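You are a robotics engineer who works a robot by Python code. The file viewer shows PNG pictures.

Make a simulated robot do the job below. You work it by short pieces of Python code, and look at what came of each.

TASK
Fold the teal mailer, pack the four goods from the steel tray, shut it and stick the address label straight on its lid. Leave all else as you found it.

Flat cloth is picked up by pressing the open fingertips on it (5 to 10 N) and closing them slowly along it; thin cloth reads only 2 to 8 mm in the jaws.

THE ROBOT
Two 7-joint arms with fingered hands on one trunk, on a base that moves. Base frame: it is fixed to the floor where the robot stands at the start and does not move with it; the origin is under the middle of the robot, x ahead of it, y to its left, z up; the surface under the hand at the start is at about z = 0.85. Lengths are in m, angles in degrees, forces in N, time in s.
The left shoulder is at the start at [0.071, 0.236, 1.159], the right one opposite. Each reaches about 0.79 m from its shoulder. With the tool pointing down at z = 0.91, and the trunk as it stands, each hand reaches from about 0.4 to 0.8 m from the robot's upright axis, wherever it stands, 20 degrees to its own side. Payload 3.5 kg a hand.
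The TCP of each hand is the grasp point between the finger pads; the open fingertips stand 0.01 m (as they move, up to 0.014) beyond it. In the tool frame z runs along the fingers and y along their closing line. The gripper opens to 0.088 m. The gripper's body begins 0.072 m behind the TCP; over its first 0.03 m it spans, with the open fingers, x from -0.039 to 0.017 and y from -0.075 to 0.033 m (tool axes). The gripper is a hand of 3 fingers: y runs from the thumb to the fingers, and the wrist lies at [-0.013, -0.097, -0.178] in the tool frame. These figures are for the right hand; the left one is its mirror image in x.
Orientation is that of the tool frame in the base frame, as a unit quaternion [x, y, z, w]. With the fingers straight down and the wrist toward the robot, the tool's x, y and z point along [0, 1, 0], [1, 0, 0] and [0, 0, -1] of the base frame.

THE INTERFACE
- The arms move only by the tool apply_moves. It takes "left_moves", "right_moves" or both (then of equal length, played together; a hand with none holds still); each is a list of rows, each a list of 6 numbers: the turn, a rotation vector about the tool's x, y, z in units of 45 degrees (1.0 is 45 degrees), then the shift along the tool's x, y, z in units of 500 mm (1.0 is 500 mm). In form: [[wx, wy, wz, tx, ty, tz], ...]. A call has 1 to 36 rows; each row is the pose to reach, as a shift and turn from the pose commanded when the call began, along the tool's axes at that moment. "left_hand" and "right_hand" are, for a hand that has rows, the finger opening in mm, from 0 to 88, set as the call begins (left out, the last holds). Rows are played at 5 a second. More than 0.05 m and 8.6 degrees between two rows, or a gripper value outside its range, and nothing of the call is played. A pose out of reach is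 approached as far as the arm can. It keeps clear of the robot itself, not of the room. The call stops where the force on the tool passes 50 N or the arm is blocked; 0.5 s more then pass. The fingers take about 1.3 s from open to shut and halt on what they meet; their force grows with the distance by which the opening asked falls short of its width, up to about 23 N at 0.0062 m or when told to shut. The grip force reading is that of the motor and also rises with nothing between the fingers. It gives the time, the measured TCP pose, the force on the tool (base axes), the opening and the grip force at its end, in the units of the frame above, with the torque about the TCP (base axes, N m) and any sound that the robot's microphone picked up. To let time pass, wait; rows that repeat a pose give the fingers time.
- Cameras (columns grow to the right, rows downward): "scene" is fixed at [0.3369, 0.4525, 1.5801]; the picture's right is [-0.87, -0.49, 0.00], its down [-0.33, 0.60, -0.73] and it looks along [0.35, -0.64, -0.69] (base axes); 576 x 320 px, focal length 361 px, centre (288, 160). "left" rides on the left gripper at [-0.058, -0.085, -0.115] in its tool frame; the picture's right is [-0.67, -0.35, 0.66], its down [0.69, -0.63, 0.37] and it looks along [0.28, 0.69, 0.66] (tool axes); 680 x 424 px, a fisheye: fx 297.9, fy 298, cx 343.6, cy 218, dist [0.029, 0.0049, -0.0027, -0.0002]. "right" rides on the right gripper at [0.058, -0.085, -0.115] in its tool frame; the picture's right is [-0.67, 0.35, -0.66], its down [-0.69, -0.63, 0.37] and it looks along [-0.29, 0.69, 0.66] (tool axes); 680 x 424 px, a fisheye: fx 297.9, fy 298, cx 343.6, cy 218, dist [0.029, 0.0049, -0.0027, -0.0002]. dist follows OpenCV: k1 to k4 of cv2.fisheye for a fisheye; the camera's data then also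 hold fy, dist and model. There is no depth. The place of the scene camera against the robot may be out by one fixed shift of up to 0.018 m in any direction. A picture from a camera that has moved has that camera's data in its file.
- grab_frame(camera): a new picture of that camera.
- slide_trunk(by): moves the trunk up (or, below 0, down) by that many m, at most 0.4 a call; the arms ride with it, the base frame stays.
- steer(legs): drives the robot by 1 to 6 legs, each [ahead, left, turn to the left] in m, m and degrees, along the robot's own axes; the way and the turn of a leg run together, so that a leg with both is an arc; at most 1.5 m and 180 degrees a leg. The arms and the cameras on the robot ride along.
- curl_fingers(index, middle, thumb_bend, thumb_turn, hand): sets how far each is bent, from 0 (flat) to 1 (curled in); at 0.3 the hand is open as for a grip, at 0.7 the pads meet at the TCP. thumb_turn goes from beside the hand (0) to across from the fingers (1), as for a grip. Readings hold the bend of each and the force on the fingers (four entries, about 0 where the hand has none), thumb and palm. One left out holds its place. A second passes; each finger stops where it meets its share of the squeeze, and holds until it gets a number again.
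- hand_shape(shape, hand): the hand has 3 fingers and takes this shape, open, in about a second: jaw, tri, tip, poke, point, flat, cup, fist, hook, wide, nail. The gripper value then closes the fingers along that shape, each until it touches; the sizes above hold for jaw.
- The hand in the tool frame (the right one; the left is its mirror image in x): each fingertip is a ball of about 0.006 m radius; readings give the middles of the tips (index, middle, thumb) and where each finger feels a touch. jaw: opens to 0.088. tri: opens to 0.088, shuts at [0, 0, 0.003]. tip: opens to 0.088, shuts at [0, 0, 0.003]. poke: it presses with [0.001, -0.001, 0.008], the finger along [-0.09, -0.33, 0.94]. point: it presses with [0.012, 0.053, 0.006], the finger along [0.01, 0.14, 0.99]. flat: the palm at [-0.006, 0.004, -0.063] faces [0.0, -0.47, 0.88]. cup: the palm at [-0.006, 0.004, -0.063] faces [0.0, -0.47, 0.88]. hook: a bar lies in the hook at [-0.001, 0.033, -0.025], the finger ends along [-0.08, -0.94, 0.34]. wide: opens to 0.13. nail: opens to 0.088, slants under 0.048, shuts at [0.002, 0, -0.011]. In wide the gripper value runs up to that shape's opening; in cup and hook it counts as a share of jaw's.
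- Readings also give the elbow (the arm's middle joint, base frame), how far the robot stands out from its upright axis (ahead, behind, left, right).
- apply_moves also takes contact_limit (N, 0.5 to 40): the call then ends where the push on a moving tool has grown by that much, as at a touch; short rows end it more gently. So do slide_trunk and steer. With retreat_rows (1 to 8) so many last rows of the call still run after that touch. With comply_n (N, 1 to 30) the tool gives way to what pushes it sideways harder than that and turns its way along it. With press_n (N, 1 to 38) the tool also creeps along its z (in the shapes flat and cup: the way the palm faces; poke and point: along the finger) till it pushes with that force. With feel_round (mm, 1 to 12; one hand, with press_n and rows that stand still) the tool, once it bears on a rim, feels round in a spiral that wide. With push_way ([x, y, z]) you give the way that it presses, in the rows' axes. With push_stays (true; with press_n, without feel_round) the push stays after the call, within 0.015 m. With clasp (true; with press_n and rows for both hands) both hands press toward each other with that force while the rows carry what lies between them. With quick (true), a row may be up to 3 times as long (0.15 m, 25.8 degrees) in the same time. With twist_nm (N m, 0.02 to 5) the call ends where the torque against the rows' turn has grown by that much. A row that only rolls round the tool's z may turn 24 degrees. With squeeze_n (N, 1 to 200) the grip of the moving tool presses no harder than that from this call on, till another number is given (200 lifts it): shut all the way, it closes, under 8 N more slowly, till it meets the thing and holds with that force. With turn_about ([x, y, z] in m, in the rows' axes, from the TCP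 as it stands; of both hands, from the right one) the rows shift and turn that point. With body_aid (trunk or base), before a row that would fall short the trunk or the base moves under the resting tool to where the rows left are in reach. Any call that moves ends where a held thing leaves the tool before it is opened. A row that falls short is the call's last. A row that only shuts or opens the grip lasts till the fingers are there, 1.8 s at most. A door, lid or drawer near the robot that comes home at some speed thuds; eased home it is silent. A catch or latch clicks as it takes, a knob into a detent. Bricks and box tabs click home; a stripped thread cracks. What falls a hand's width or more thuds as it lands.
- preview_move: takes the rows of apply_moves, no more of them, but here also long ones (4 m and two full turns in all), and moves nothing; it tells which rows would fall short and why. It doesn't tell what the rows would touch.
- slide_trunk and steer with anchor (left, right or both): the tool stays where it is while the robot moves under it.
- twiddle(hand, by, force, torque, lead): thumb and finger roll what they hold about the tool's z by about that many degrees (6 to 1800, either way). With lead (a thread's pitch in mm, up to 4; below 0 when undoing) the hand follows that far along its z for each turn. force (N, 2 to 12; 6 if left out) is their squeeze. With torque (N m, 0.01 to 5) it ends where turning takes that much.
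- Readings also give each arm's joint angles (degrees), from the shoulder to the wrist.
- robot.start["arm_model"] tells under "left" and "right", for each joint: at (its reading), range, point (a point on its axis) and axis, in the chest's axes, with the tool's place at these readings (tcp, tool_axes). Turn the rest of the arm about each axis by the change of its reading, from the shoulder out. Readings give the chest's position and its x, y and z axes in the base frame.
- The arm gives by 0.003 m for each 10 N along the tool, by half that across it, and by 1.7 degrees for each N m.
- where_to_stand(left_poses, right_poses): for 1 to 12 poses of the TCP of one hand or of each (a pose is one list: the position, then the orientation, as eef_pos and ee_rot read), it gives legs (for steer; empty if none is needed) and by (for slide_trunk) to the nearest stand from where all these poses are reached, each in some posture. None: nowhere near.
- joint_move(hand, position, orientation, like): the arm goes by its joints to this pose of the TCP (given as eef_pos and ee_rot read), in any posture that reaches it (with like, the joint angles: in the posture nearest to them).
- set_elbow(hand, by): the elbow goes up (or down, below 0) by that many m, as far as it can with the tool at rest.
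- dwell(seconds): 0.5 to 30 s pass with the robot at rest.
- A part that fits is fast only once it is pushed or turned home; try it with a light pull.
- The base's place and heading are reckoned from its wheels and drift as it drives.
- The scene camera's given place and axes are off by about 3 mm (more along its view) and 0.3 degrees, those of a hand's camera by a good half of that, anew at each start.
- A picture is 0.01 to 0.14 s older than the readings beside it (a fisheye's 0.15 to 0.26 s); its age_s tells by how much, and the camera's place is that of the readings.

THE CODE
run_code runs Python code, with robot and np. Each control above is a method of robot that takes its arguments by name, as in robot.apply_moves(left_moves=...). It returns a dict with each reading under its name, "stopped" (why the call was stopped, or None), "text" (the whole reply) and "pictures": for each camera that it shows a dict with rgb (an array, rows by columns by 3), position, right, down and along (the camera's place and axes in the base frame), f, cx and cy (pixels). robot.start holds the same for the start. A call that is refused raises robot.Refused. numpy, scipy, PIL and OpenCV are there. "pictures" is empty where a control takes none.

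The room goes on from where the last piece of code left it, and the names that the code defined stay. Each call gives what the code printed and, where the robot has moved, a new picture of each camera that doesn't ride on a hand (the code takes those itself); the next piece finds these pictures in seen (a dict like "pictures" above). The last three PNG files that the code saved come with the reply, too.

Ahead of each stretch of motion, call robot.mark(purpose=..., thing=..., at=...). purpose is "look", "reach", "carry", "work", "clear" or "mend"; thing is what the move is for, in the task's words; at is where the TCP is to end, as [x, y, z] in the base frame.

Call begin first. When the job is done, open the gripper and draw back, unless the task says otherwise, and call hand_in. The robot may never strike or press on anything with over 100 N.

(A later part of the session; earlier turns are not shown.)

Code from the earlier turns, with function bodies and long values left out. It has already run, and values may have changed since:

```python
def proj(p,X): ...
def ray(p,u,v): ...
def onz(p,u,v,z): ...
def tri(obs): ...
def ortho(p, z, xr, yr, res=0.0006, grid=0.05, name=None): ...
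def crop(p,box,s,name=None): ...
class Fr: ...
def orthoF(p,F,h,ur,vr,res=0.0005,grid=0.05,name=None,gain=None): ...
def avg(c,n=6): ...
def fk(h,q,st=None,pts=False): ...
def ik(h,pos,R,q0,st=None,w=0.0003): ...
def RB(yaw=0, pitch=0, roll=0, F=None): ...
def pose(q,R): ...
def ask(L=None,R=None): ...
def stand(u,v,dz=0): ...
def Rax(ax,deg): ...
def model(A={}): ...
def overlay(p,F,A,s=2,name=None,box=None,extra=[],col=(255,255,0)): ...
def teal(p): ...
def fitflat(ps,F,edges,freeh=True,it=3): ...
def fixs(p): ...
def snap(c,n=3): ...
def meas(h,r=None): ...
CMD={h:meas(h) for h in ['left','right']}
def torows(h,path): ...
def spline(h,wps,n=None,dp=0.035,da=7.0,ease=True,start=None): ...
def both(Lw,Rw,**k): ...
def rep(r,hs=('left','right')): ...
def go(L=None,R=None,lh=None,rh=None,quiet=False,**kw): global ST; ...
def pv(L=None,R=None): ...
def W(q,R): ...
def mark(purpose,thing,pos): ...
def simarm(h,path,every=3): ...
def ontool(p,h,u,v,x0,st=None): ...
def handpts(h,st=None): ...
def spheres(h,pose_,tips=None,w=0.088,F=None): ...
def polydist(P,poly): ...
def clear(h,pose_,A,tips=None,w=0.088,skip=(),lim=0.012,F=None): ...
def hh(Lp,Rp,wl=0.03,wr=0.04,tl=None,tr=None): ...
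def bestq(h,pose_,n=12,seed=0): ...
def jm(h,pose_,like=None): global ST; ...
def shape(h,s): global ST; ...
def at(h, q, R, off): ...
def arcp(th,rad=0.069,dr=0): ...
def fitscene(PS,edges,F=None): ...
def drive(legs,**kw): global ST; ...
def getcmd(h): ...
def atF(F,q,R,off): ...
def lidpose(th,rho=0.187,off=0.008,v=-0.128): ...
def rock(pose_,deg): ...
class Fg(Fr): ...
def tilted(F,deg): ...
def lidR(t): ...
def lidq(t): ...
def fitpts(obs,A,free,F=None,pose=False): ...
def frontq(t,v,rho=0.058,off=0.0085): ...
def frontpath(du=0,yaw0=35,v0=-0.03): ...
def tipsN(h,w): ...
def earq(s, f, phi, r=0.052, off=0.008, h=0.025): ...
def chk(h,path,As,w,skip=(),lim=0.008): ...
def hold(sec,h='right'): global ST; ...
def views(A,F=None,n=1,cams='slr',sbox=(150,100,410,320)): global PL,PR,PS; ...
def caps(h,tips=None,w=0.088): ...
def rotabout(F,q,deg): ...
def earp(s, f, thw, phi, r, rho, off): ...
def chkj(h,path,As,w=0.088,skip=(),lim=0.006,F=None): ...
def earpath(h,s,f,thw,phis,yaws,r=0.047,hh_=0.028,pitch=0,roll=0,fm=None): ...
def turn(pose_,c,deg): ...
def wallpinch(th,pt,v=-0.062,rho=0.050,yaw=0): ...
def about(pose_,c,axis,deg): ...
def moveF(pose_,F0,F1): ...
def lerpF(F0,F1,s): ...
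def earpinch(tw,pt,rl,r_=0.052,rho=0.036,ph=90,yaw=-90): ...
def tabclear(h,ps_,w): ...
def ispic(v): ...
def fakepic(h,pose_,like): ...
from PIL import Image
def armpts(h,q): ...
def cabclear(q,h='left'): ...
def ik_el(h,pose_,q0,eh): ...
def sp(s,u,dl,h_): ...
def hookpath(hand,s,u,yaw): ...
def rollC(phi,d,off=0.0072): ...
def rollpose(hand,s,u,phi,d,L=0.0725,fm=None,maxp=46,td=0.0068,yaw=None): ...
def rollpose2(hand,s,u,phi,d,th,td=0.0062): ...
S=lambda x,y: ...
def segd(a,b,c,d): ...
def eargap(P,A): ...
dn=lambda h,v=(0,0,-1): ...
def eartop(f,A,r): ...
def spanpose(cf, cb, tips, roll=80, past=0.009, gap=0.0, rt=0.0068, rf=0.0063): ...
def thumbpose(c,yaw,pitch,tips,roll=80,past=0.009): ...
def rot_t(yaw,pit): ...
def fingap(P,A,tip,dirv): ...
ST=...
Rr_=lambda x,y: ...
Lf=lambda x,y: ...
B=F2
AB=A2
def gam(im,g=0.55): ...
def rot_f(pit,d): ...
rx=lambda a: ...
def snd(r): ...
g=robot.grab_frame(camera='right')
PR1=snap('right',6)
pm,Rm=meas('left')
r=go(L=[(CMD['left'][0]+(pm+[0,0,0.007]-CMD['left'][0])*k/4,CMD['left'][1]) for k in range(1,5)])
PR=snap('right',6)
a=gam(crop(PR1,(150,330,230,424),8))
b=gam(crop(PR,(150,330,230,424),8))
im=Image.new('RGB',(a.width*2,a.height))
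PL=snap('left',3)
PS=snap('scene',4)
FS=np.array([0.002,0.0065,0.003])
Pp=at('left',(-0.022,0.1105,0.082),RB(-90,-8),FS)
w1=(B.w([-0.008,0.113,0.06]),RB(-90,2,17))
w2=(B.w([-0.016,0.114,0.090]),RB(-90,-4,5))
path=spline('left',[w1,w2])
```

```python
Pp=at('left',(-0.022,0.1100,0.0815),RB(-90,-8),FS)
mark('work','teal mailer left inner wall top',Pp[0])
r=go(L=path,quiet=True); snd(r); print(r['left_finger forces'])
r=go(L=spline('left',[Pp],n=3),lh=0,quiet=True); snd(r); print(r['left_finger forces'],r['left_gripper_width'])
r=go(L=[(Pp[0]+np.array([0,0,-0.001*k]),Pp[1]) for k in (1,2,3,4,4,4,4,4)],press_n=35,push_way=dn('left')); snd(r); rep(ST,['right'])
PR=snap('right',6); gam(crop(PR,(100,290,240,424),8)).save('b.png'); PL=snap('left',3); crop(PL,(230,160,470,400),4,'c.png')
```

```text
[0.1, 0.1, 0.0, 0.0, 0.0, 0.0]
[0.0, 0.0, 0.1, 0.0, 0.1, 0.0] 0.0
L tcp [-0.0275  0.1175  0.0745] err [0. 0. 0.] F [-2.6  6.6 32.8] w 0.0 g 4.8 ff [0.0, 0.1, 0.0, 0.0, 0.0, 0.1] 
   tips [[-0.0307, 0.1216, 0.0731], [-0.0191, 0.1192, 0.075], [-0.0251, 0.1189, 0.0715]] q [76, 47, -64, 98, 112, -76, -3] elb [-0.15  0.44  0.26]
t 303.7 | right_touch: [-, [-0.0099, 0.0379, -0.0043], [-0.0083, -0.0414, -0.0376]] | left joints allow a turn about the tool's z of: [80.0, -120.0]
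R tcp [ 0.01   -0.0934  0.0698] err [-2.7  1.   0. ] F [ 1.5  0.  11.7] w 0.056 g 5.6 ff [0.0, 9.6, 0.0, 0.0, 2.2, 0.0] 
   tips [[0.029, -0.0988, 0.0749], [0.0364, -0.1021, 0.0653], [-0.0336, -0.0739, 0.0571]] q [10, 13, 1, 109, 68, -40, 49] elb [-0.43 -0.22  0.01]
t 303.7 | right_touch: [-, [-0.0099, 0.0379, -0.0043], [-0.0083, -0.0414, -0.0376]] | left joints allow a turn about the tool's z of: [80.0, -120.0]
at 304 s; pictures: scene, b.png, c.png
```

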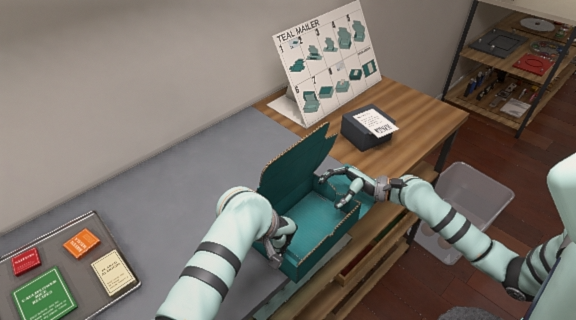

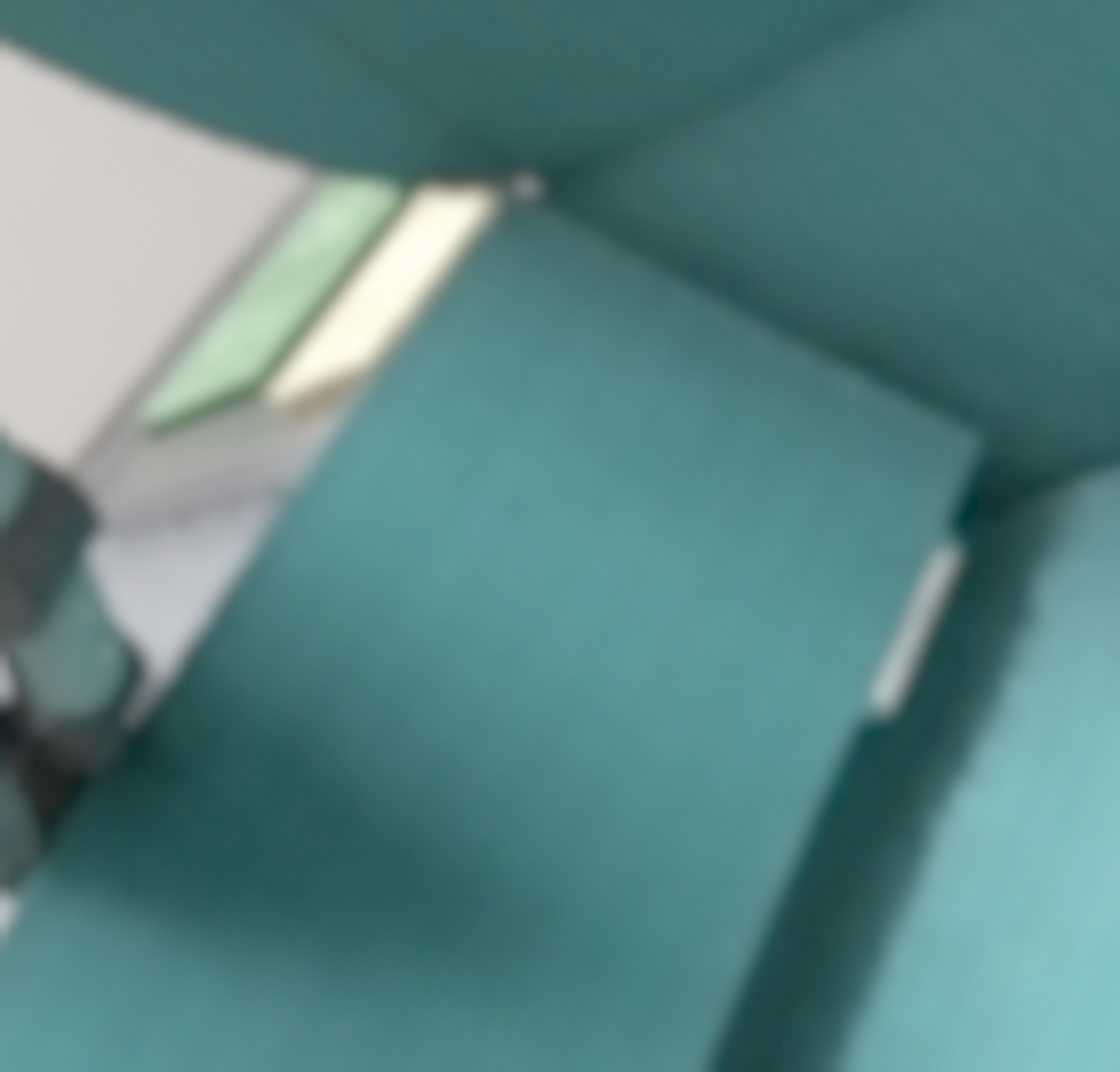

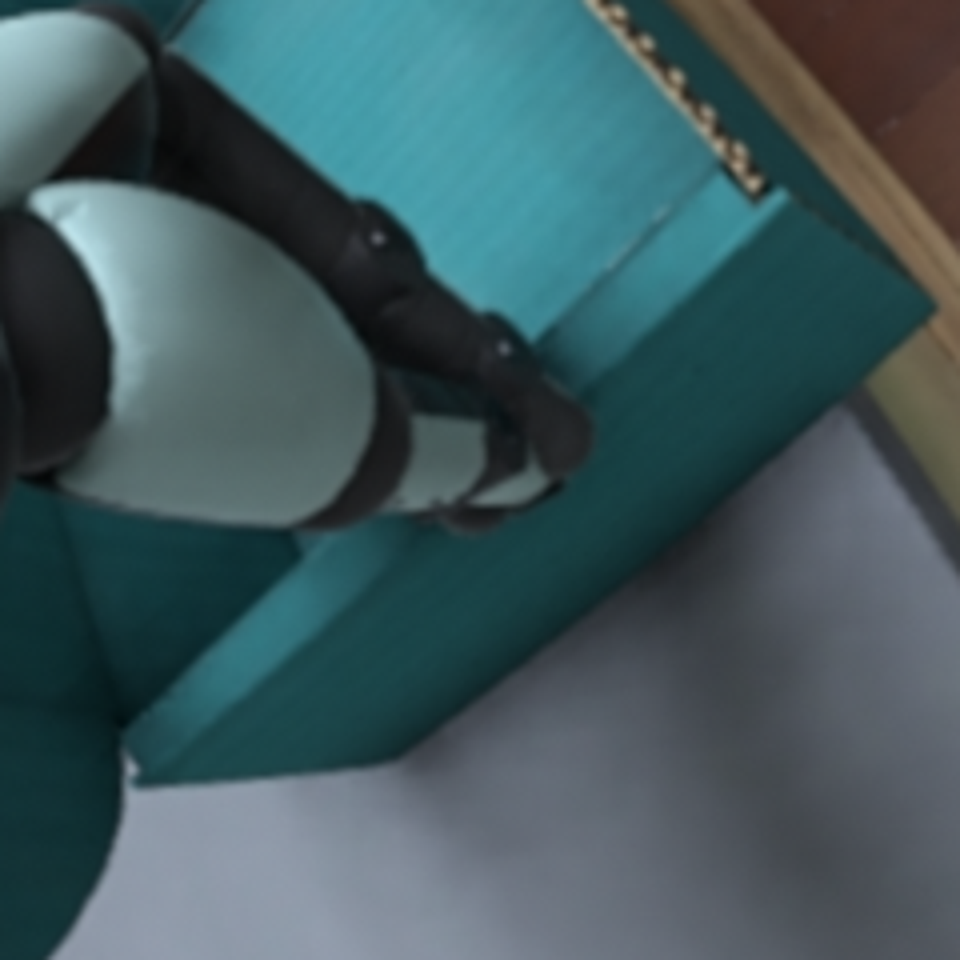

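```python
def fakecam(hand,pose_,ref):
    p0,R0_=meas(hand); q=dict(ref)
    M=pose_[1]@R0_.T
    q['position']=pose_[0]+M@(np.array(ref['position'])-p0)
    for k in ('right','down','along'): q[k]=M@np.array(ref[k])
    return q
C=fakecam('left',(B.w([-0.0044,0.1109,0.0097]),RB(-90,4,25)),PL)
print(B.l(C['position']))
def hitv(p,uv,v):
    d=ray(p,*uv) if False else None
for nm,(x,y) in dict(wall_out=(402,298),wall_in=(368,280),sp_out=(335,365),sp_in=(278,303)).items():
    o=ray(C,240+x/9-0.5,90+y/9-0.5); d=(o[1] if isinstance(o,tuple) else o)@B.R; c=B.l(C['position'])
    print(nm,[((c+d*(v-c[1])/d[1])*1000).round(1).tolist() for v in (0.116,0.112,0.107)])
```

```text
[-0.10445501  0.19966457  0.08437574]
wall_out [[-75.2, 116.0, 66.7], [-73.8, 112.0, 65.8], [-72.1, 107.0, 64.7]]
wall_in [[-75.6, 116.0, 67.9], [-74.2, 112.0, 67.1], [-72.5, 107.0, 66.1]]
sp_out [[-72.5, 116.0, 68.3], [-70.9, 112.0, 67.5], [-69.0, 107.0, 66.5]]
sp_in [[-74.3, 116.0, 70.6], [-72.8, 112.0, 70.0], [-71.0, 107.0, 69.2]]
at 304 s; pictures: none, as the robot has not moved
```

```python
Rr_=lambda x,y:(100+x/8,290+y/8); Lf=lambda x,y:(230+x/4,160+y/4)
obs=[(PR,'iL',2,*Rr_(985,432)),(PR,'iL',3,*Rr_(515,205)),(PL,'base',3,*Lf(936,305)),(PL,'base',2,*Lf(400,760)),(PL,'sL',1,*Lf(785,192)),(PL,'sL',2,*Lf(140,785)),(PL,'iL',0,*Lf(718,163)),(PL,'iL',3,*Lf(120,735))]
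PS=snap('scene',4); overlay(PS,B,AB,4,'a.png',box=(150,100,410,320))
A2,F2=fitpts(obs,dict(AB,iL=145,cL=55),['sL','iL','cL'],pose=True)
overlay(PL,F2,A2,2,'c.png')
```

```text
{'sL': np.float64(89.2), 'iL': np.float64(148.6), 'cL': np.float64(66.6), 'du': np.float64(-2.0), 'dv': np.float64(-4.1), 'dyaw': np.float64(-0.7)} res mm [1. 0. 1. 2. 1. 1. 1. 0. 1. 1. 1. 0. 1. 1. 0. 2.]
at 304 s; pictures: a.png, c.png
```

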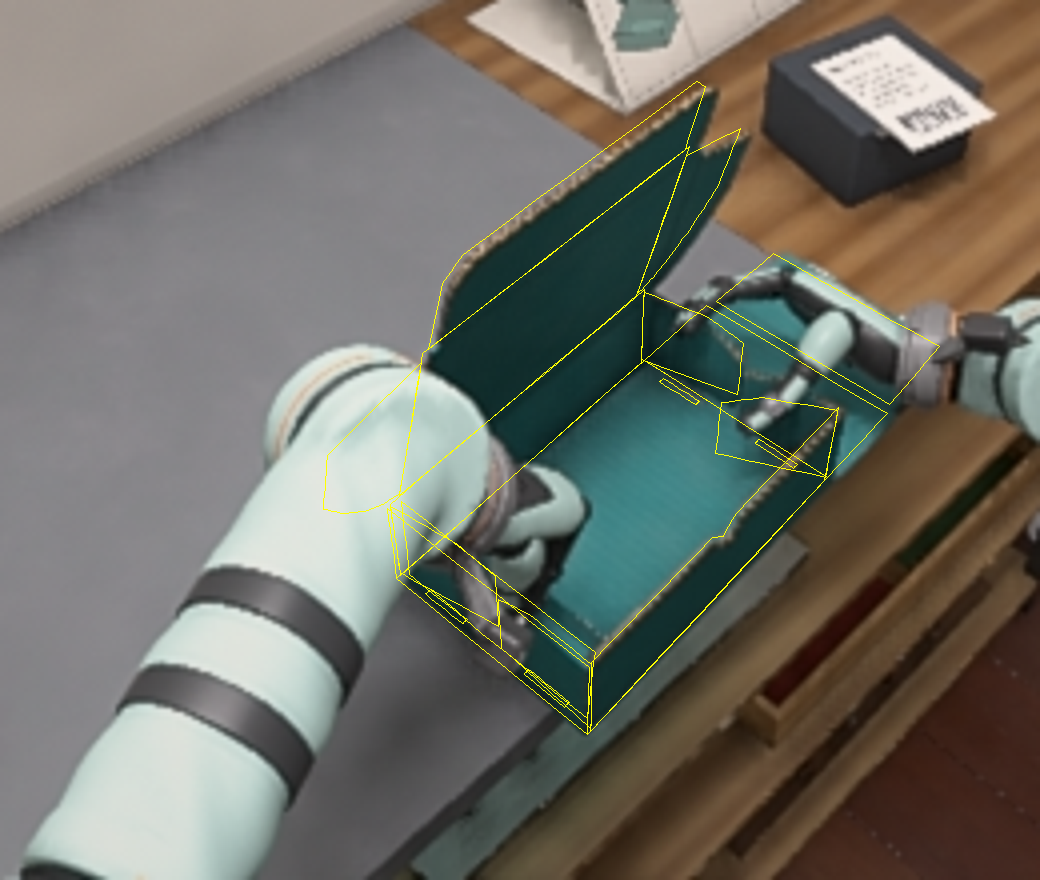

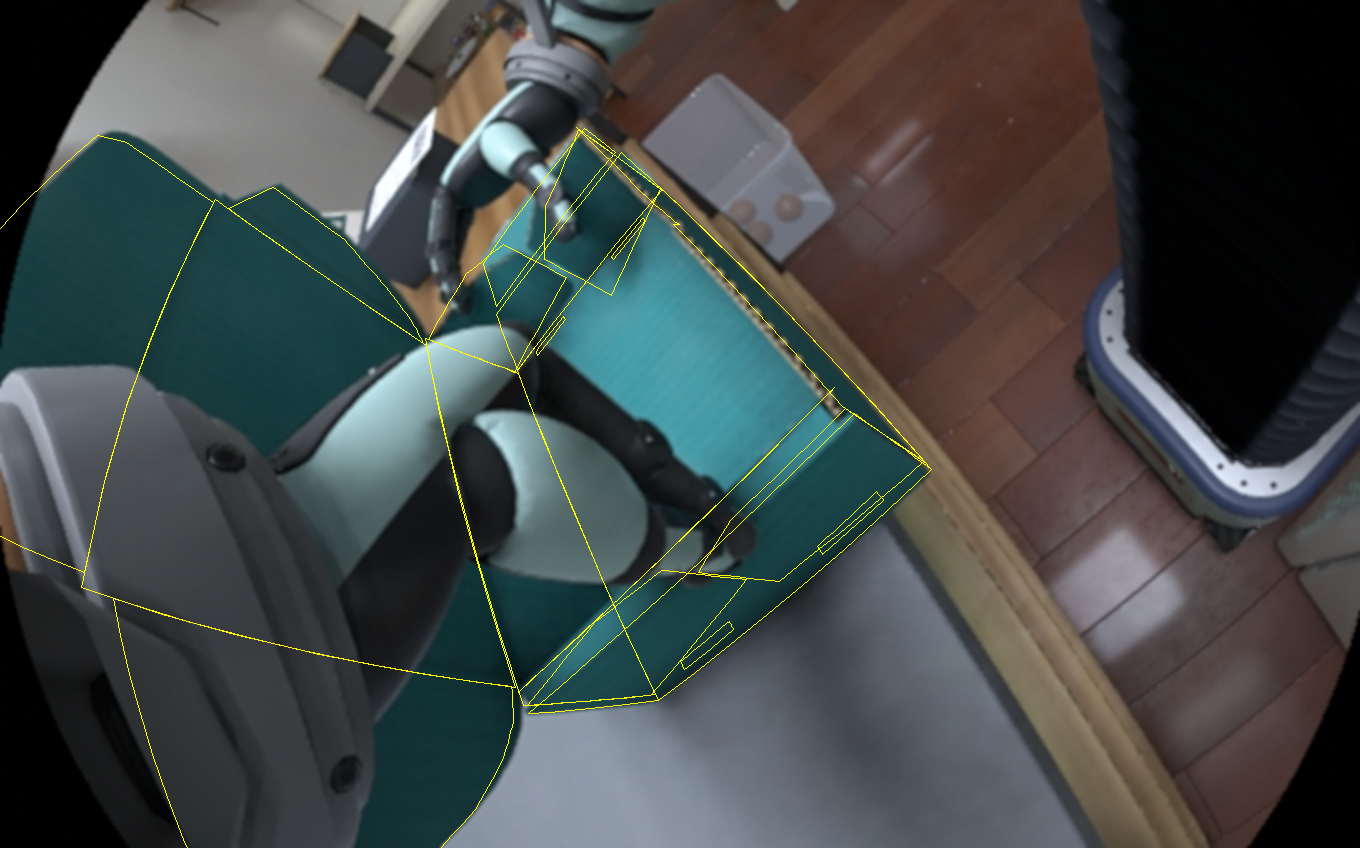

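```python
B=Fr(B.w([-0.0015,-0.002,0]),B.yaw-0.3); AB.update(iL=147,cL=62)
getcmd('left'); pm,Rm=meas('left')
mark('mend','teal mailer left inner wall',B.w([0.008,0.1125,0.013]))
r=go(L=[(CMD['left'][0]+np.array([0,0,0.013]),Rm),(pm+np.array([0,0,0.014]),Rm)],quiet=True); snd(r)
RLp=RB(-90,3,15)
wa=(B.w([-0.012,0.098,0.088]),RB(-90,-2,6)); wb=(B.w([0.004,0.0955,0.066]),RB(-90,3,14)); wc=(B.w([0.008,0.0945,0.028]),RLp)
path=spline('left',[wa,wb,wc]); chkj('left',path[2:],dict(AB,lid=15),w=0.054,lim=0.003)
r=go(L=path[:1]+path,lh=54); snd(r)
for v_,h_,o_ in [(0.1015,0.022,37),(0.108,0.016,21),(0.1125,0.013,7)]:
    r=go(L=spline('left',[(B.w([0.008,v_,h_]),RLp)],n=4,ease=False),lh=o_,contact_limit=12); snd(r)
    if r['stopped']: break
PR=snap('right',4); gam(crop(PR,(100,290,240,424),8)).save('b.png')
```

```text
left cmd-meas [  1.5  -0.7 -14.6]
left 2 {'sL/tha': -1}
L tcp [0.0071 0.0955 0.0277] err [-0.9  1.  -0.3] F [ 0.2  0.5 -0.4] w 0.053 g 0.2 ff [0.0, 0.0, 0.1, 0.0, 0.0, 0.1] 
   tips [[0.0031, 0.0631, 0.0255], [0.0167, 0.0626, 0.0284], [0.0082, 0.1291, 0.0246]] q [64, 44, -59, 98, 92, -59, -15] elb [-0.17  0.45  0.2 ]
t 306.6 | right_touch: [-, [-0.0103, 0.0365, -0.0054], [-0.009, -0.0416, -0.0379]] | left joints allow a turn about the tool's z of: [220.0, -140.0]
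L tcp [0.0084 0.103  0.0218] err [ 0.4  1.5 -0.2] F [-0.5  2.5  0.3] w 0.0252 g 4.3 ff [0.7, 0.1, 0.0, 0.0, 3.5, 0.1] 
   tips [[0.0047, 0.089, 0.0189], [0.0182, 0.0847, 0.0232], [0.0081, 0.117, 0.0202]] q [63, 45, -59, 98, 92, -58, -17] elb [-0.17  0.45  0.2 ]
t 307.9 | left_touch: [[-0.0043, 0.0091, 0.0025], -, [-0.0007, -0.0086, 0.0007]] | right_touch: [-, [-0.0101, 0.0368, -0.0054], [-0.0086, -0.0394, -0.0435]] | left joints allow a turn about the tool's z of: [220.0, -140.0]
L tcp [0.0082 0.1083 0.0146] err [ 0.2  0.3 -1.4] F [ 0.1 -0.5 -0.1] w 0.0176 g 2.2 ff [0.2, 0.0, 0.1, 0.0, 0.0, 0.0] 
   tips [[0.0041, 0.0961, 0.0126], [0.0166, 0.0942, 0.0148], [0.0079, 0.1193, 0.0133]] q [62, 45, -59, 98, 92, -58, -18] elb [-0.17  0.46  0.2 ]
t 309.4 | right_touch: [-, [-0.0095, 0.0364, -0.0052], [-0.0094, -0.0389, -0.0442]] | left joints allow a turn about the tool's z of: [220.0, -140.0]
L tcp [0.0068 0.1097 0.0135] err [-1.2 -2.8  0.5] F [ 1.5 -5.1  1.7] w 0.0087 g 8.0 ff [7.0, 3.9, 0.1, 0.1, 5.9, 0.0] 
   tips [[0.0032, 0.0987, 0.0096], [0.0165, 0.0991, 0.0131], [0.0072, 0.1166, 0.0119]] q [62, 46, -58, 98, 92, -57, -18] elb [-0.18  0.46  0.2 ]
t 310.7 | left_touch: [[-0.005, 0.007, 0.0027], [0.0091, 0.0063, 0.0029], [0.0001, -0.0021, 0.0018]] | right_touch: [-, [-0.0095, 0.0371, -0.0057], [-0.0095, -0.0389, -0.0436]] | left joints allow a turn about the tool's z of: [220.0, -140.0]
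at 311 s; pictures: scene, b.png
```

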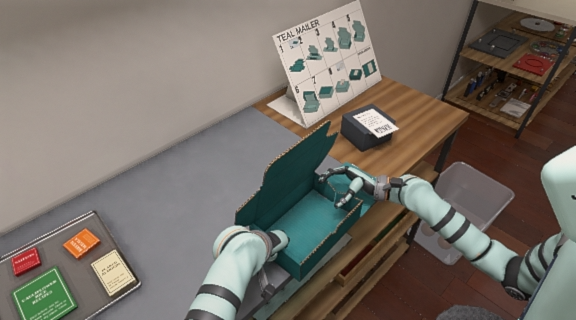

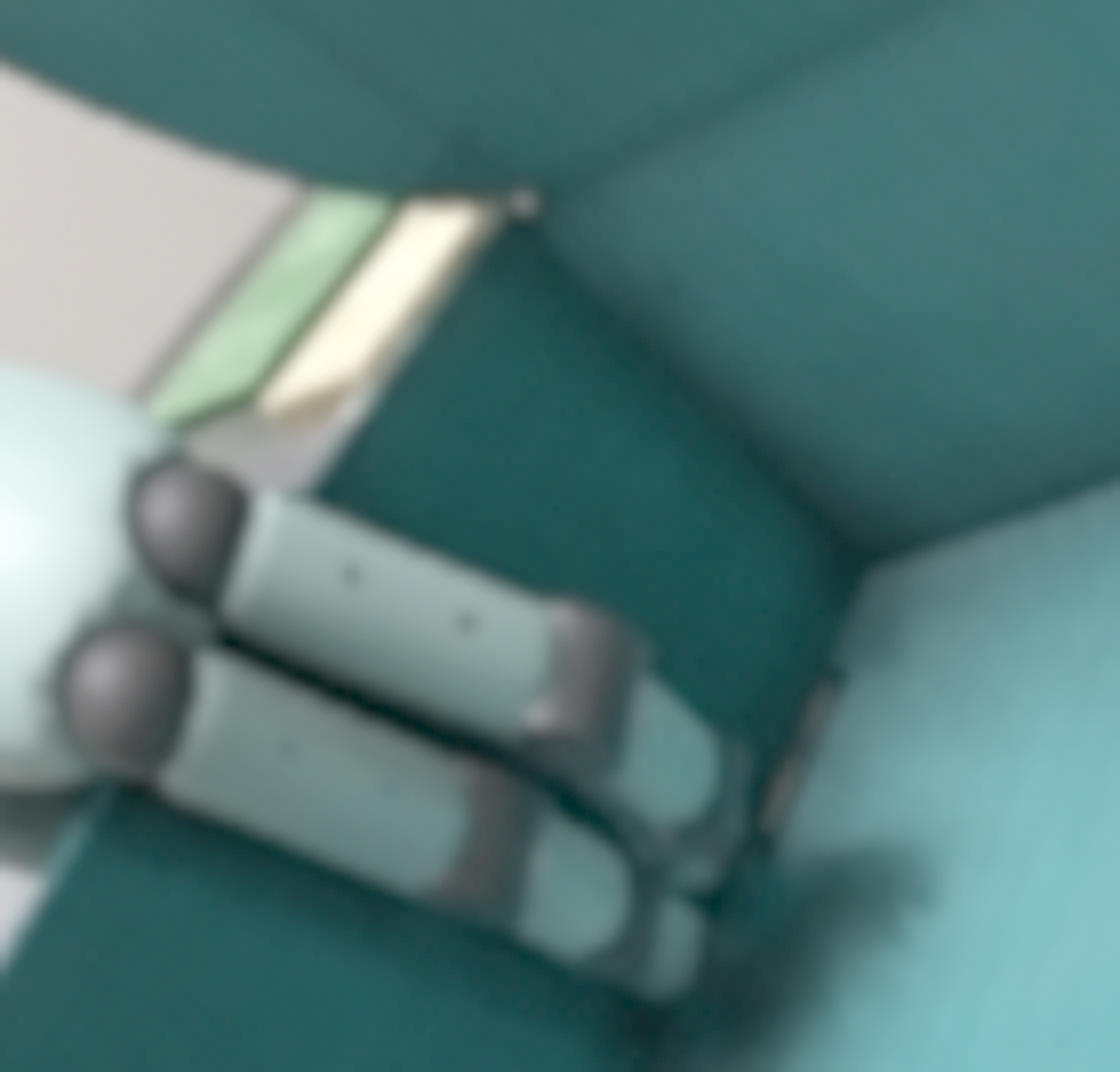

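```python
B=Fr(B.w([0,-0.004,0]),B.yaw); AB.update(iL=181,cL=84,lid=15,beR=72,feR=98)
PK=np.array([0.001,-0.001,0.008]); fd=np.array([-0.09,-0.33,0.94])
for yw in (70,85):
    Rk=RB(yw,19.3,5.2); print((B.R.T@Rk@fd).round(3))
    Pk=at('right',(-0.048,0.1095,0.082),Rk,PK)
    p,R_=meas('right')
    w1=(p+B.R@np.array([-0.008,0,0.03]),R_); w2=(B.w([-0.03,-0.06,0.135]),RB(10,8,45)); w3=(B.w([-0.05,0.04,0.125]),RB(yw-20,16,12))
    path=spline('right',[w1,w2,w3,Pk]); print(len(path))
    for ps_ in path[::2]+[Pk]: print(clear('right',ps_,AB,w=0.05,lim=0.01),hh(CMD['left'],ps_,0.009,0.02))
    simarm('right',path,every=4)
    print('cam',B.l(Pk[0]+Rk@np.array([0.058,-0.085,-0.115])).round(3))
```

```text
[ 0.004 -0.001 -1.   ]
21
{} (157, 'f0a', 'thtip')
{} (161, 'f1a', 'thtip')
{} (162, 'f1a', 'thtip')
{} (157, 'f1a', 'f0tip')
{} (144, 'f1a', 'f0tip')
{} (127, 'palm', 'f0tip')
{} (101, 'palm', 'f0tip')
{} (72, 'palm', 'f0tip')
{} (45, 'palm', 'f0tip')
{} (12, 'palm', 'f1tip')
{} (-6, 'palm', 'f1b')
{} (-6, 'palm', 'f1b')
0 [ 10.  13.   2. 113.  66. -44.  55.] 0.0 0.0 elbow [-0.43 -0.21  0.  ] wrist [-0.16 -0.21  0.1 ]
4 [ 16.  26.   0. 118.  75. -58.  60.] 0.0 0.0 elbow [-0.4  -0.28  0.03] wrist [-0.15 -0.23  0.17]
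8 [ 28.  39.  -7. 117.  88. -73.  59.] 0.0 0.0 elbow [-0.34 -0.33  0.09] wrist [-0.12 -0.22  0.23]
12 [ 36.  39. -14. 118.  91. -79.  44.] 0.0 0.0 elbow [-0.31 -0.32  0.1 ] wrist [-0.11 -0.17  0.25]
16 [ 45.  33. -25. 116.  88. -84.  31.] 0.0 0.0 elbow [-0.26 -0.28  0.11] wrist [-0.1  -0.1   0.26]
20 [ 47.  23. -30. 104.  90. -80.   6.] 0.0 0.0 elbow [-0.25 -0.23  0.1 ] wrist [-0.07 -0.04  0.22]
cam [-0.132  0.011  0.175]
[ 0.004  0.    -1.   ]
23
{} (157, 'f0a', 'thtip')
{} (161, 'f1a', 'thtip')
{} (162, 'f1a', 'thtip')
{} (157, 'f1a', 'f0tip')
{} (145, 'f1a', 'f0tip')
{} (131, 'f1a', 'f0tip')
{} (112, 'palm', 'f0tip')
{} (90, 'palm', 'f0tip')
{} (67, 'palm', 'f0tip')
{} (42, 'palm', 'f1tip')
{} (12, 'palm', 'f1tip')
{'tuck/wrist': 3} (-3, 'palm', 'f1b')
{'tuck/wrist': 3} (-3, 'palm', 'f1b')
0 [ 10.  13.   2. 113.  66. -44.  55.] 0.0 0.0 elbow [-0.43 -0.21  0.  ] wrist [-0.16 -0.21  0.1 ]
4 [ 16.  26.   0. 118.  75. -57.  60.] 0.0 0.0 elbow [-0.4  -0.28  0.03] wrist [-0.15 -0.23  0.16]
8 [ 27.  39.  -6. 118.  88. -72.  59.] 0.0 0.0 elbow [-0.35 -0.33  0.09] wrist [-0.12 -0.22  0.23]
12 [ 35.  39. -12. 114.  98. -79.  38.] 0.0 0.0 elbow [-0.31 -0.32  0.1 ] wrist [-0.1  -0.19  0.25]
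16 [ 43.  35. -19. 110. 103. -86.  21.] 0.0 0.0 elbow [-0.27 -0.29  0.11] wrist [-0.07 -0.14  0.26]
20 [ 49.  26. -25. 101. 106. -90.   2.] 0.0 0.0 elbow [-0.24 -0.24  0.11] wrist [-0.05 -0.08  0.24]
22 [ 51.  20. -27.  94. 107. -90.  -8.] 0.0 0.0 elbow [-0.23 -0.21  0.11] wrist [-0.03 -0.04  0.22]
cam [-0.104 -0.008  0.175]
at 311 s; pictures: none, as the robot has not moved
```

```python
getcmd('left'); pm,Rm=meas('left')
r=go(L=[(pm+np.array([0,0,-0.002]),Rm)]*3,lh=0); snd(r)
getcmd('right'); p,R_=meas('right')
Rk=RB(75,19.3,5.2); Pk=at('right',(-0.059,0.1095,0.086),Rk,PK)
w1=(p+B.R@np.array([-0.003,0,0.028]),R_)
mark('reach','teal mailer left inner wall top',Pk[0])
r=go(R=spline('right',[w1],n=3,ease=False),quiet=True); snd(r)
if r['stopped']:
    getcmd('right'); getcmd('left'); r=go(R=spline('right',[w1],n=2,ease=False),quiet=True); snd(r)
r=shape('right','poke'); snd(r)
w2=(B.w([-0.035,-0.06,0.135]),RB(10,8,45)); w3=(B.w([-0.062,0.04,0.125]),RB(55,16,12))
path=spline('right',[w2,w3,Pk])
r=go(R=path,contact_limit=None) if False else go(R=path); snd(r); rep(ST,['left'])
views(AB,n=4)
```

```text
left cmd-meas [ 0.5  3.  -0.9]
L tcp [0.0069 0.1122 0.0138] err [ 0.  -1.5  2.3] F [ 1.4 -1.5  2.7] w 0.007 g 22.8 ff [14.2, 6.6, 0.1, 0.1, 19.5, 0.1] 
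   tips [[0.0026, 0.1032, 0.0101], [0.0162, 0.1027, 0.014], [0.0072, 0.1191, 0.0122]] q [62, 45, -58, 98, 92, -57, -18] elb [-0.17  0.46  0.2 ]
t 311.5 | left_touch: [[-0.0054, 0.0058, 0.0031], [0.0093, 0.0052, 0.002], [0.0007, -0.0027, 0.0007]] | right_touch: [-, [-0.0094, 0.0367, -0.0047], [-0.0089, -0.0382, -0.0437]] | left joints allow a turn about the tool's z of: [220.0, -140.0]
right cmd-meas [ 0.1  0.6 -4.8]
EXTRA ['stopped in row 3 (right hand): the held thing left the tool; the commanded pose is now the measured one']
right cmd-meas [-0.8  0.7 -0.1]
left cmd-meas [-0.8  1.5 -0.3]
poke [[0.0005, 0.0046, 0.0041], [-0.0076, -0.0036, -0.0363], [0.009, 0.0027, -0.0318]] [0.69, 0.91, 1.0, 0.94] 0.0001
R tcp [-0.0572  0.1082  0.0939] err [0.5 0.8 0.1] F [ 0.6  0.2 -0.5] w 0.0001 g 0.1 ff [0.1, 0.0, 0.0, 0.0, 0.0, 0.0] 
   tips [[-0.059, 0.1101, 0.0911], [-0.0494, 0.0901, 0.1287], [-0.0622, 0.0961, 0.1268]] q [48, 24, -30, 105, 95, -82, 4] elb [-0.24 -0.23  0.1 ]
t 319.7 | left_touch: [[-0.006, 0.0063, 0.0035], [0.0098, 0.0055, 0.0017], [0.0004, -0.0035, 0.0017]] | right joints allow a turn about the tool's z of: [100.0, -240.0]
L tcp [0.009  0.1136 0.0134] err [ 2.5  0.2 -0.6] F [-0.6 -0.4  1.5] w 0.0065 g 23.1 ff [14.5, 6.4, 0.0, 0.0, 20.9, 0.0] 
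   tips [[0.0048, 0.1046, 0.0097], [0.0181, 0.105, 0.0143], [0.0087, 0.1207, 0.0124]] q [62, 46, -58, 99, 91, -57, -18] elb [-0.18  0.46  0.2 ]
t 319.7 | left_touch: [[-0.006, 0.0063, 0.0035], [0.0098, 0.0055, 0.0017], [0.0004, -0.0035, 0.0017]] | right joints allow a turn about the tool's z of: [100.0, -240.0]
at 320 s; pictures: scene, a.png, b.png, c.png
```

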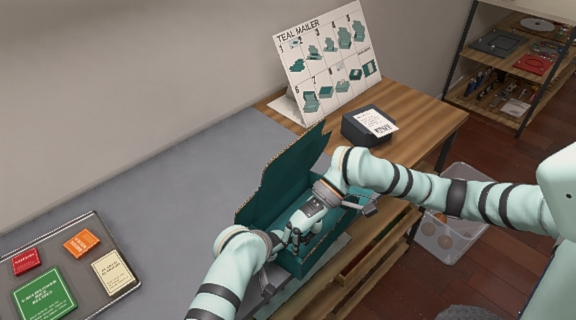

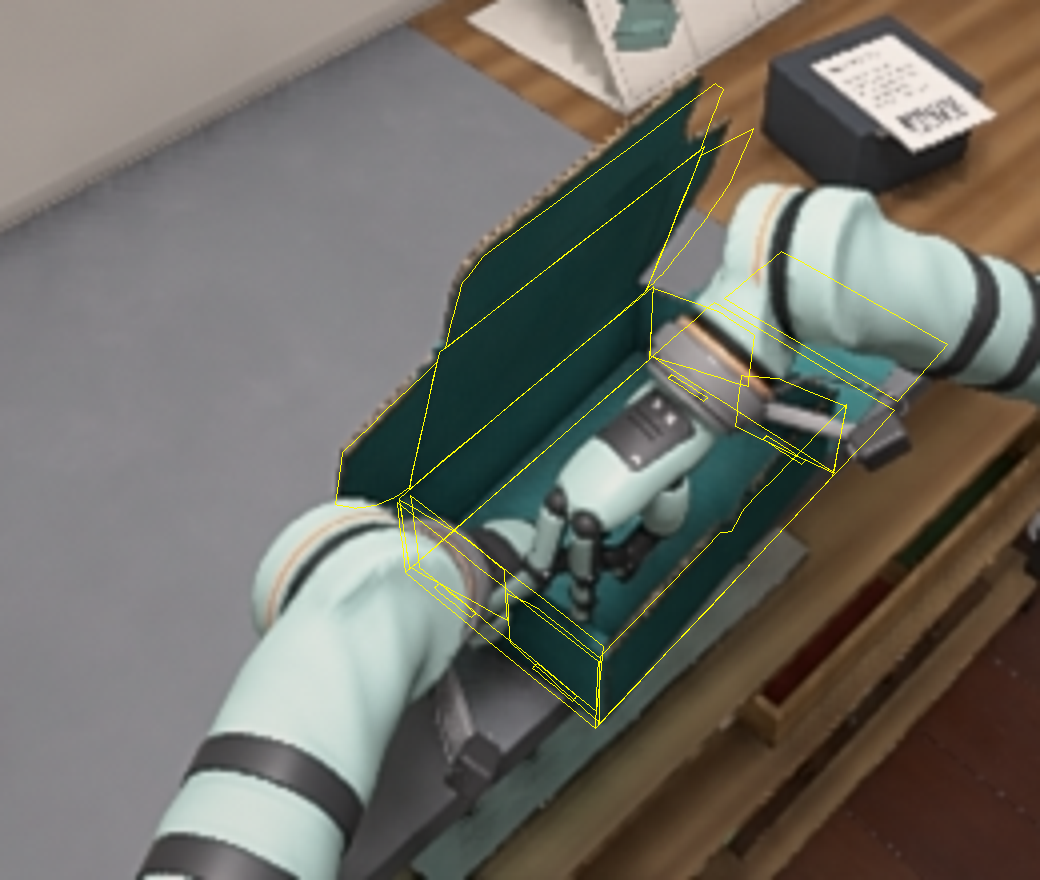

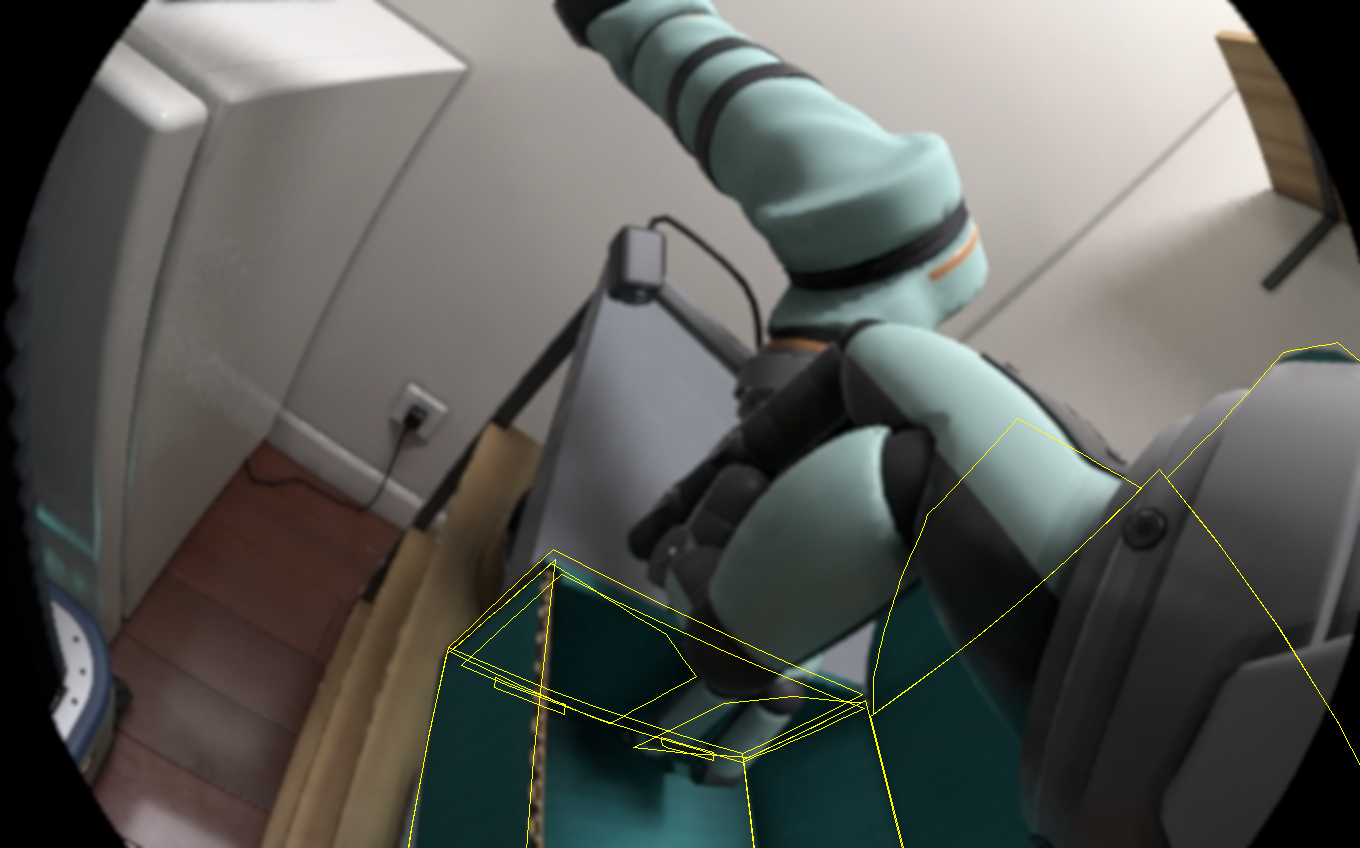

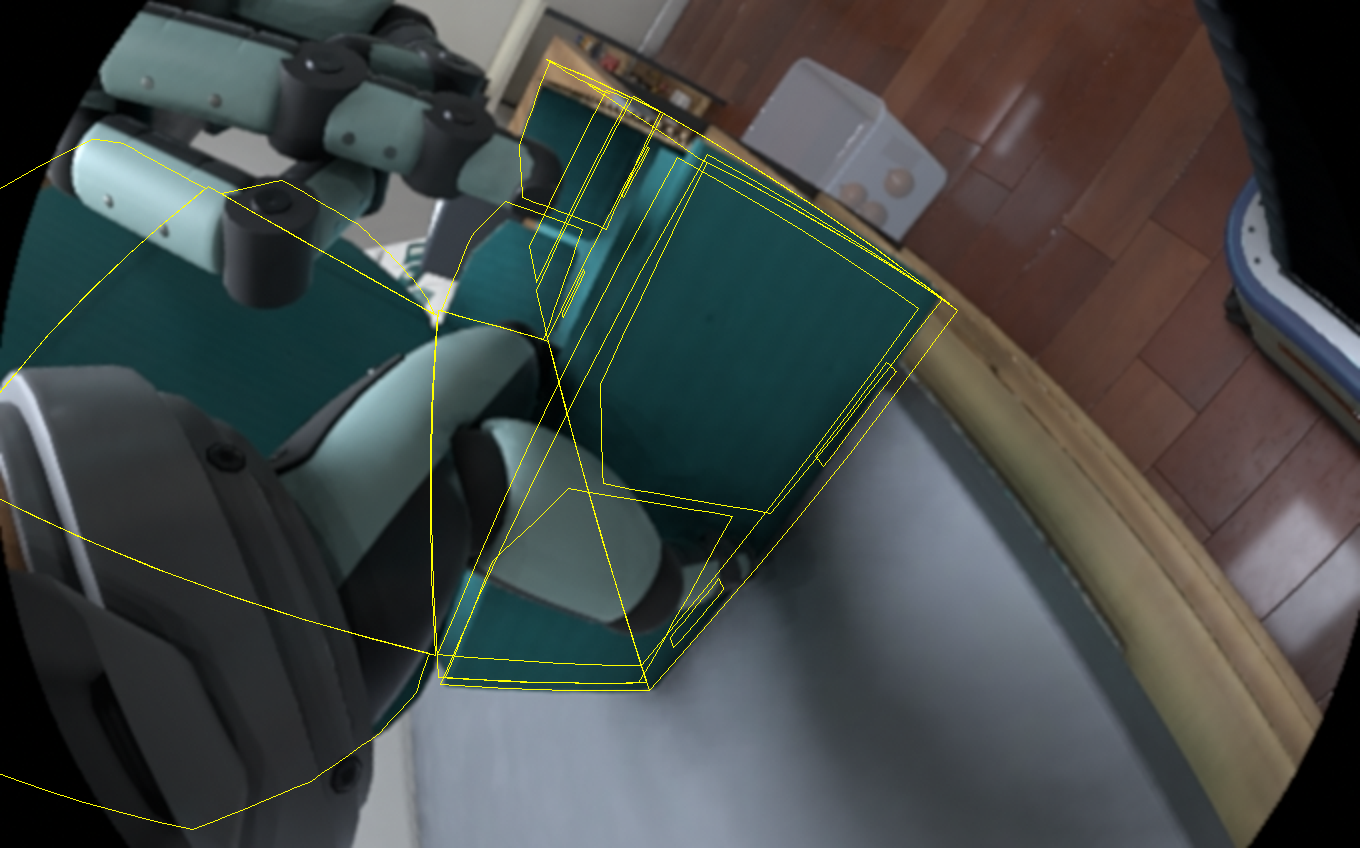

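```python
views(AB,n=3)
print(ST['text'])
```

```text
time: 319.7
left_eef_pos: [0.5846, 0.0945, 0.8654]
left_ee_rot: [0.986, -0.106, 0.121, 0.036]
left_force: [-0.7, -0.3, 1.5]
left_ft_torque: [-0.01, 0.01, 0.09]
left_gripper_width: 0.0065
left_grip_force: 23.1
left_shape: jaw
left_bend: [0.68, 0.68, 0.67, 1.0]
left_finger forces: [14.5, 6.4, 0.0, 0.0, 20.9, 0.0]
left_fingertips: [[-0.0051, 0.0088, 0.0029], [0.0089, 0.0086, 0.0017], [-0.0005, -0.0072, 0.0006]]
left_touch: [[-0.006, 0.0063, 0.0035], [0.0098, 0.0055, 0.0017], [0.0004, -0.0035, 0.0017]]
left_joint angles: [62.0, 45.6, -58.5, 98.6, 91.4, -57.4, -17.5]
left_elbow: [0.4803, 0.4725, 1.0477]
right_eef_pos: [0.5188, 0.1038, 0.9459]
right_ee_rot: [0.229, 0.958, 0.173, -0.004]
right_force: [0.6, 0.1, -0.5]
right_ft_torque: [0.02, -0.04, -0.01]
right_gripper_width: 0.0001
right_grip_force: 0.1
right_shape: poke
right_bend: [0.71, 0.93, 1.0, 1.0]
right_finger forces: [0.1, 0.0, 0.0, 0.0, 0.0, 0.0]
right_fingertips: [[0.0019, 0.0004, 0.0033], [-0.0087, -0.0031, -0.0389], [0.0049, -0.0014, -0.035]]
right_joint angles: [48.4, 24.2, -30.5, 104.9, 95.4, -81.5, 4.1]
right_elbow: [0.2649, -0.1902, 0.9562]
right joints allow a turn about the tool's z of: [100.0, -240.0]
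trunk travel left (down, up): [-0.229, 0.225]
robot x, y, heading: [0.0793, 0.189, -16.2]
stands out: [0.53, 0.251, 0.457, 0.382]
chest position: [0.0913, 0.1867, 1.1522]
chest axes: [[0.9512, -0.276, -0.1378], [0.2786, 0.9604, -0.0002], [0.1324, -0.0382, 0.9905]]
stops so far: 2
at 320 s; pictures: a.png, b.png, c.png
```

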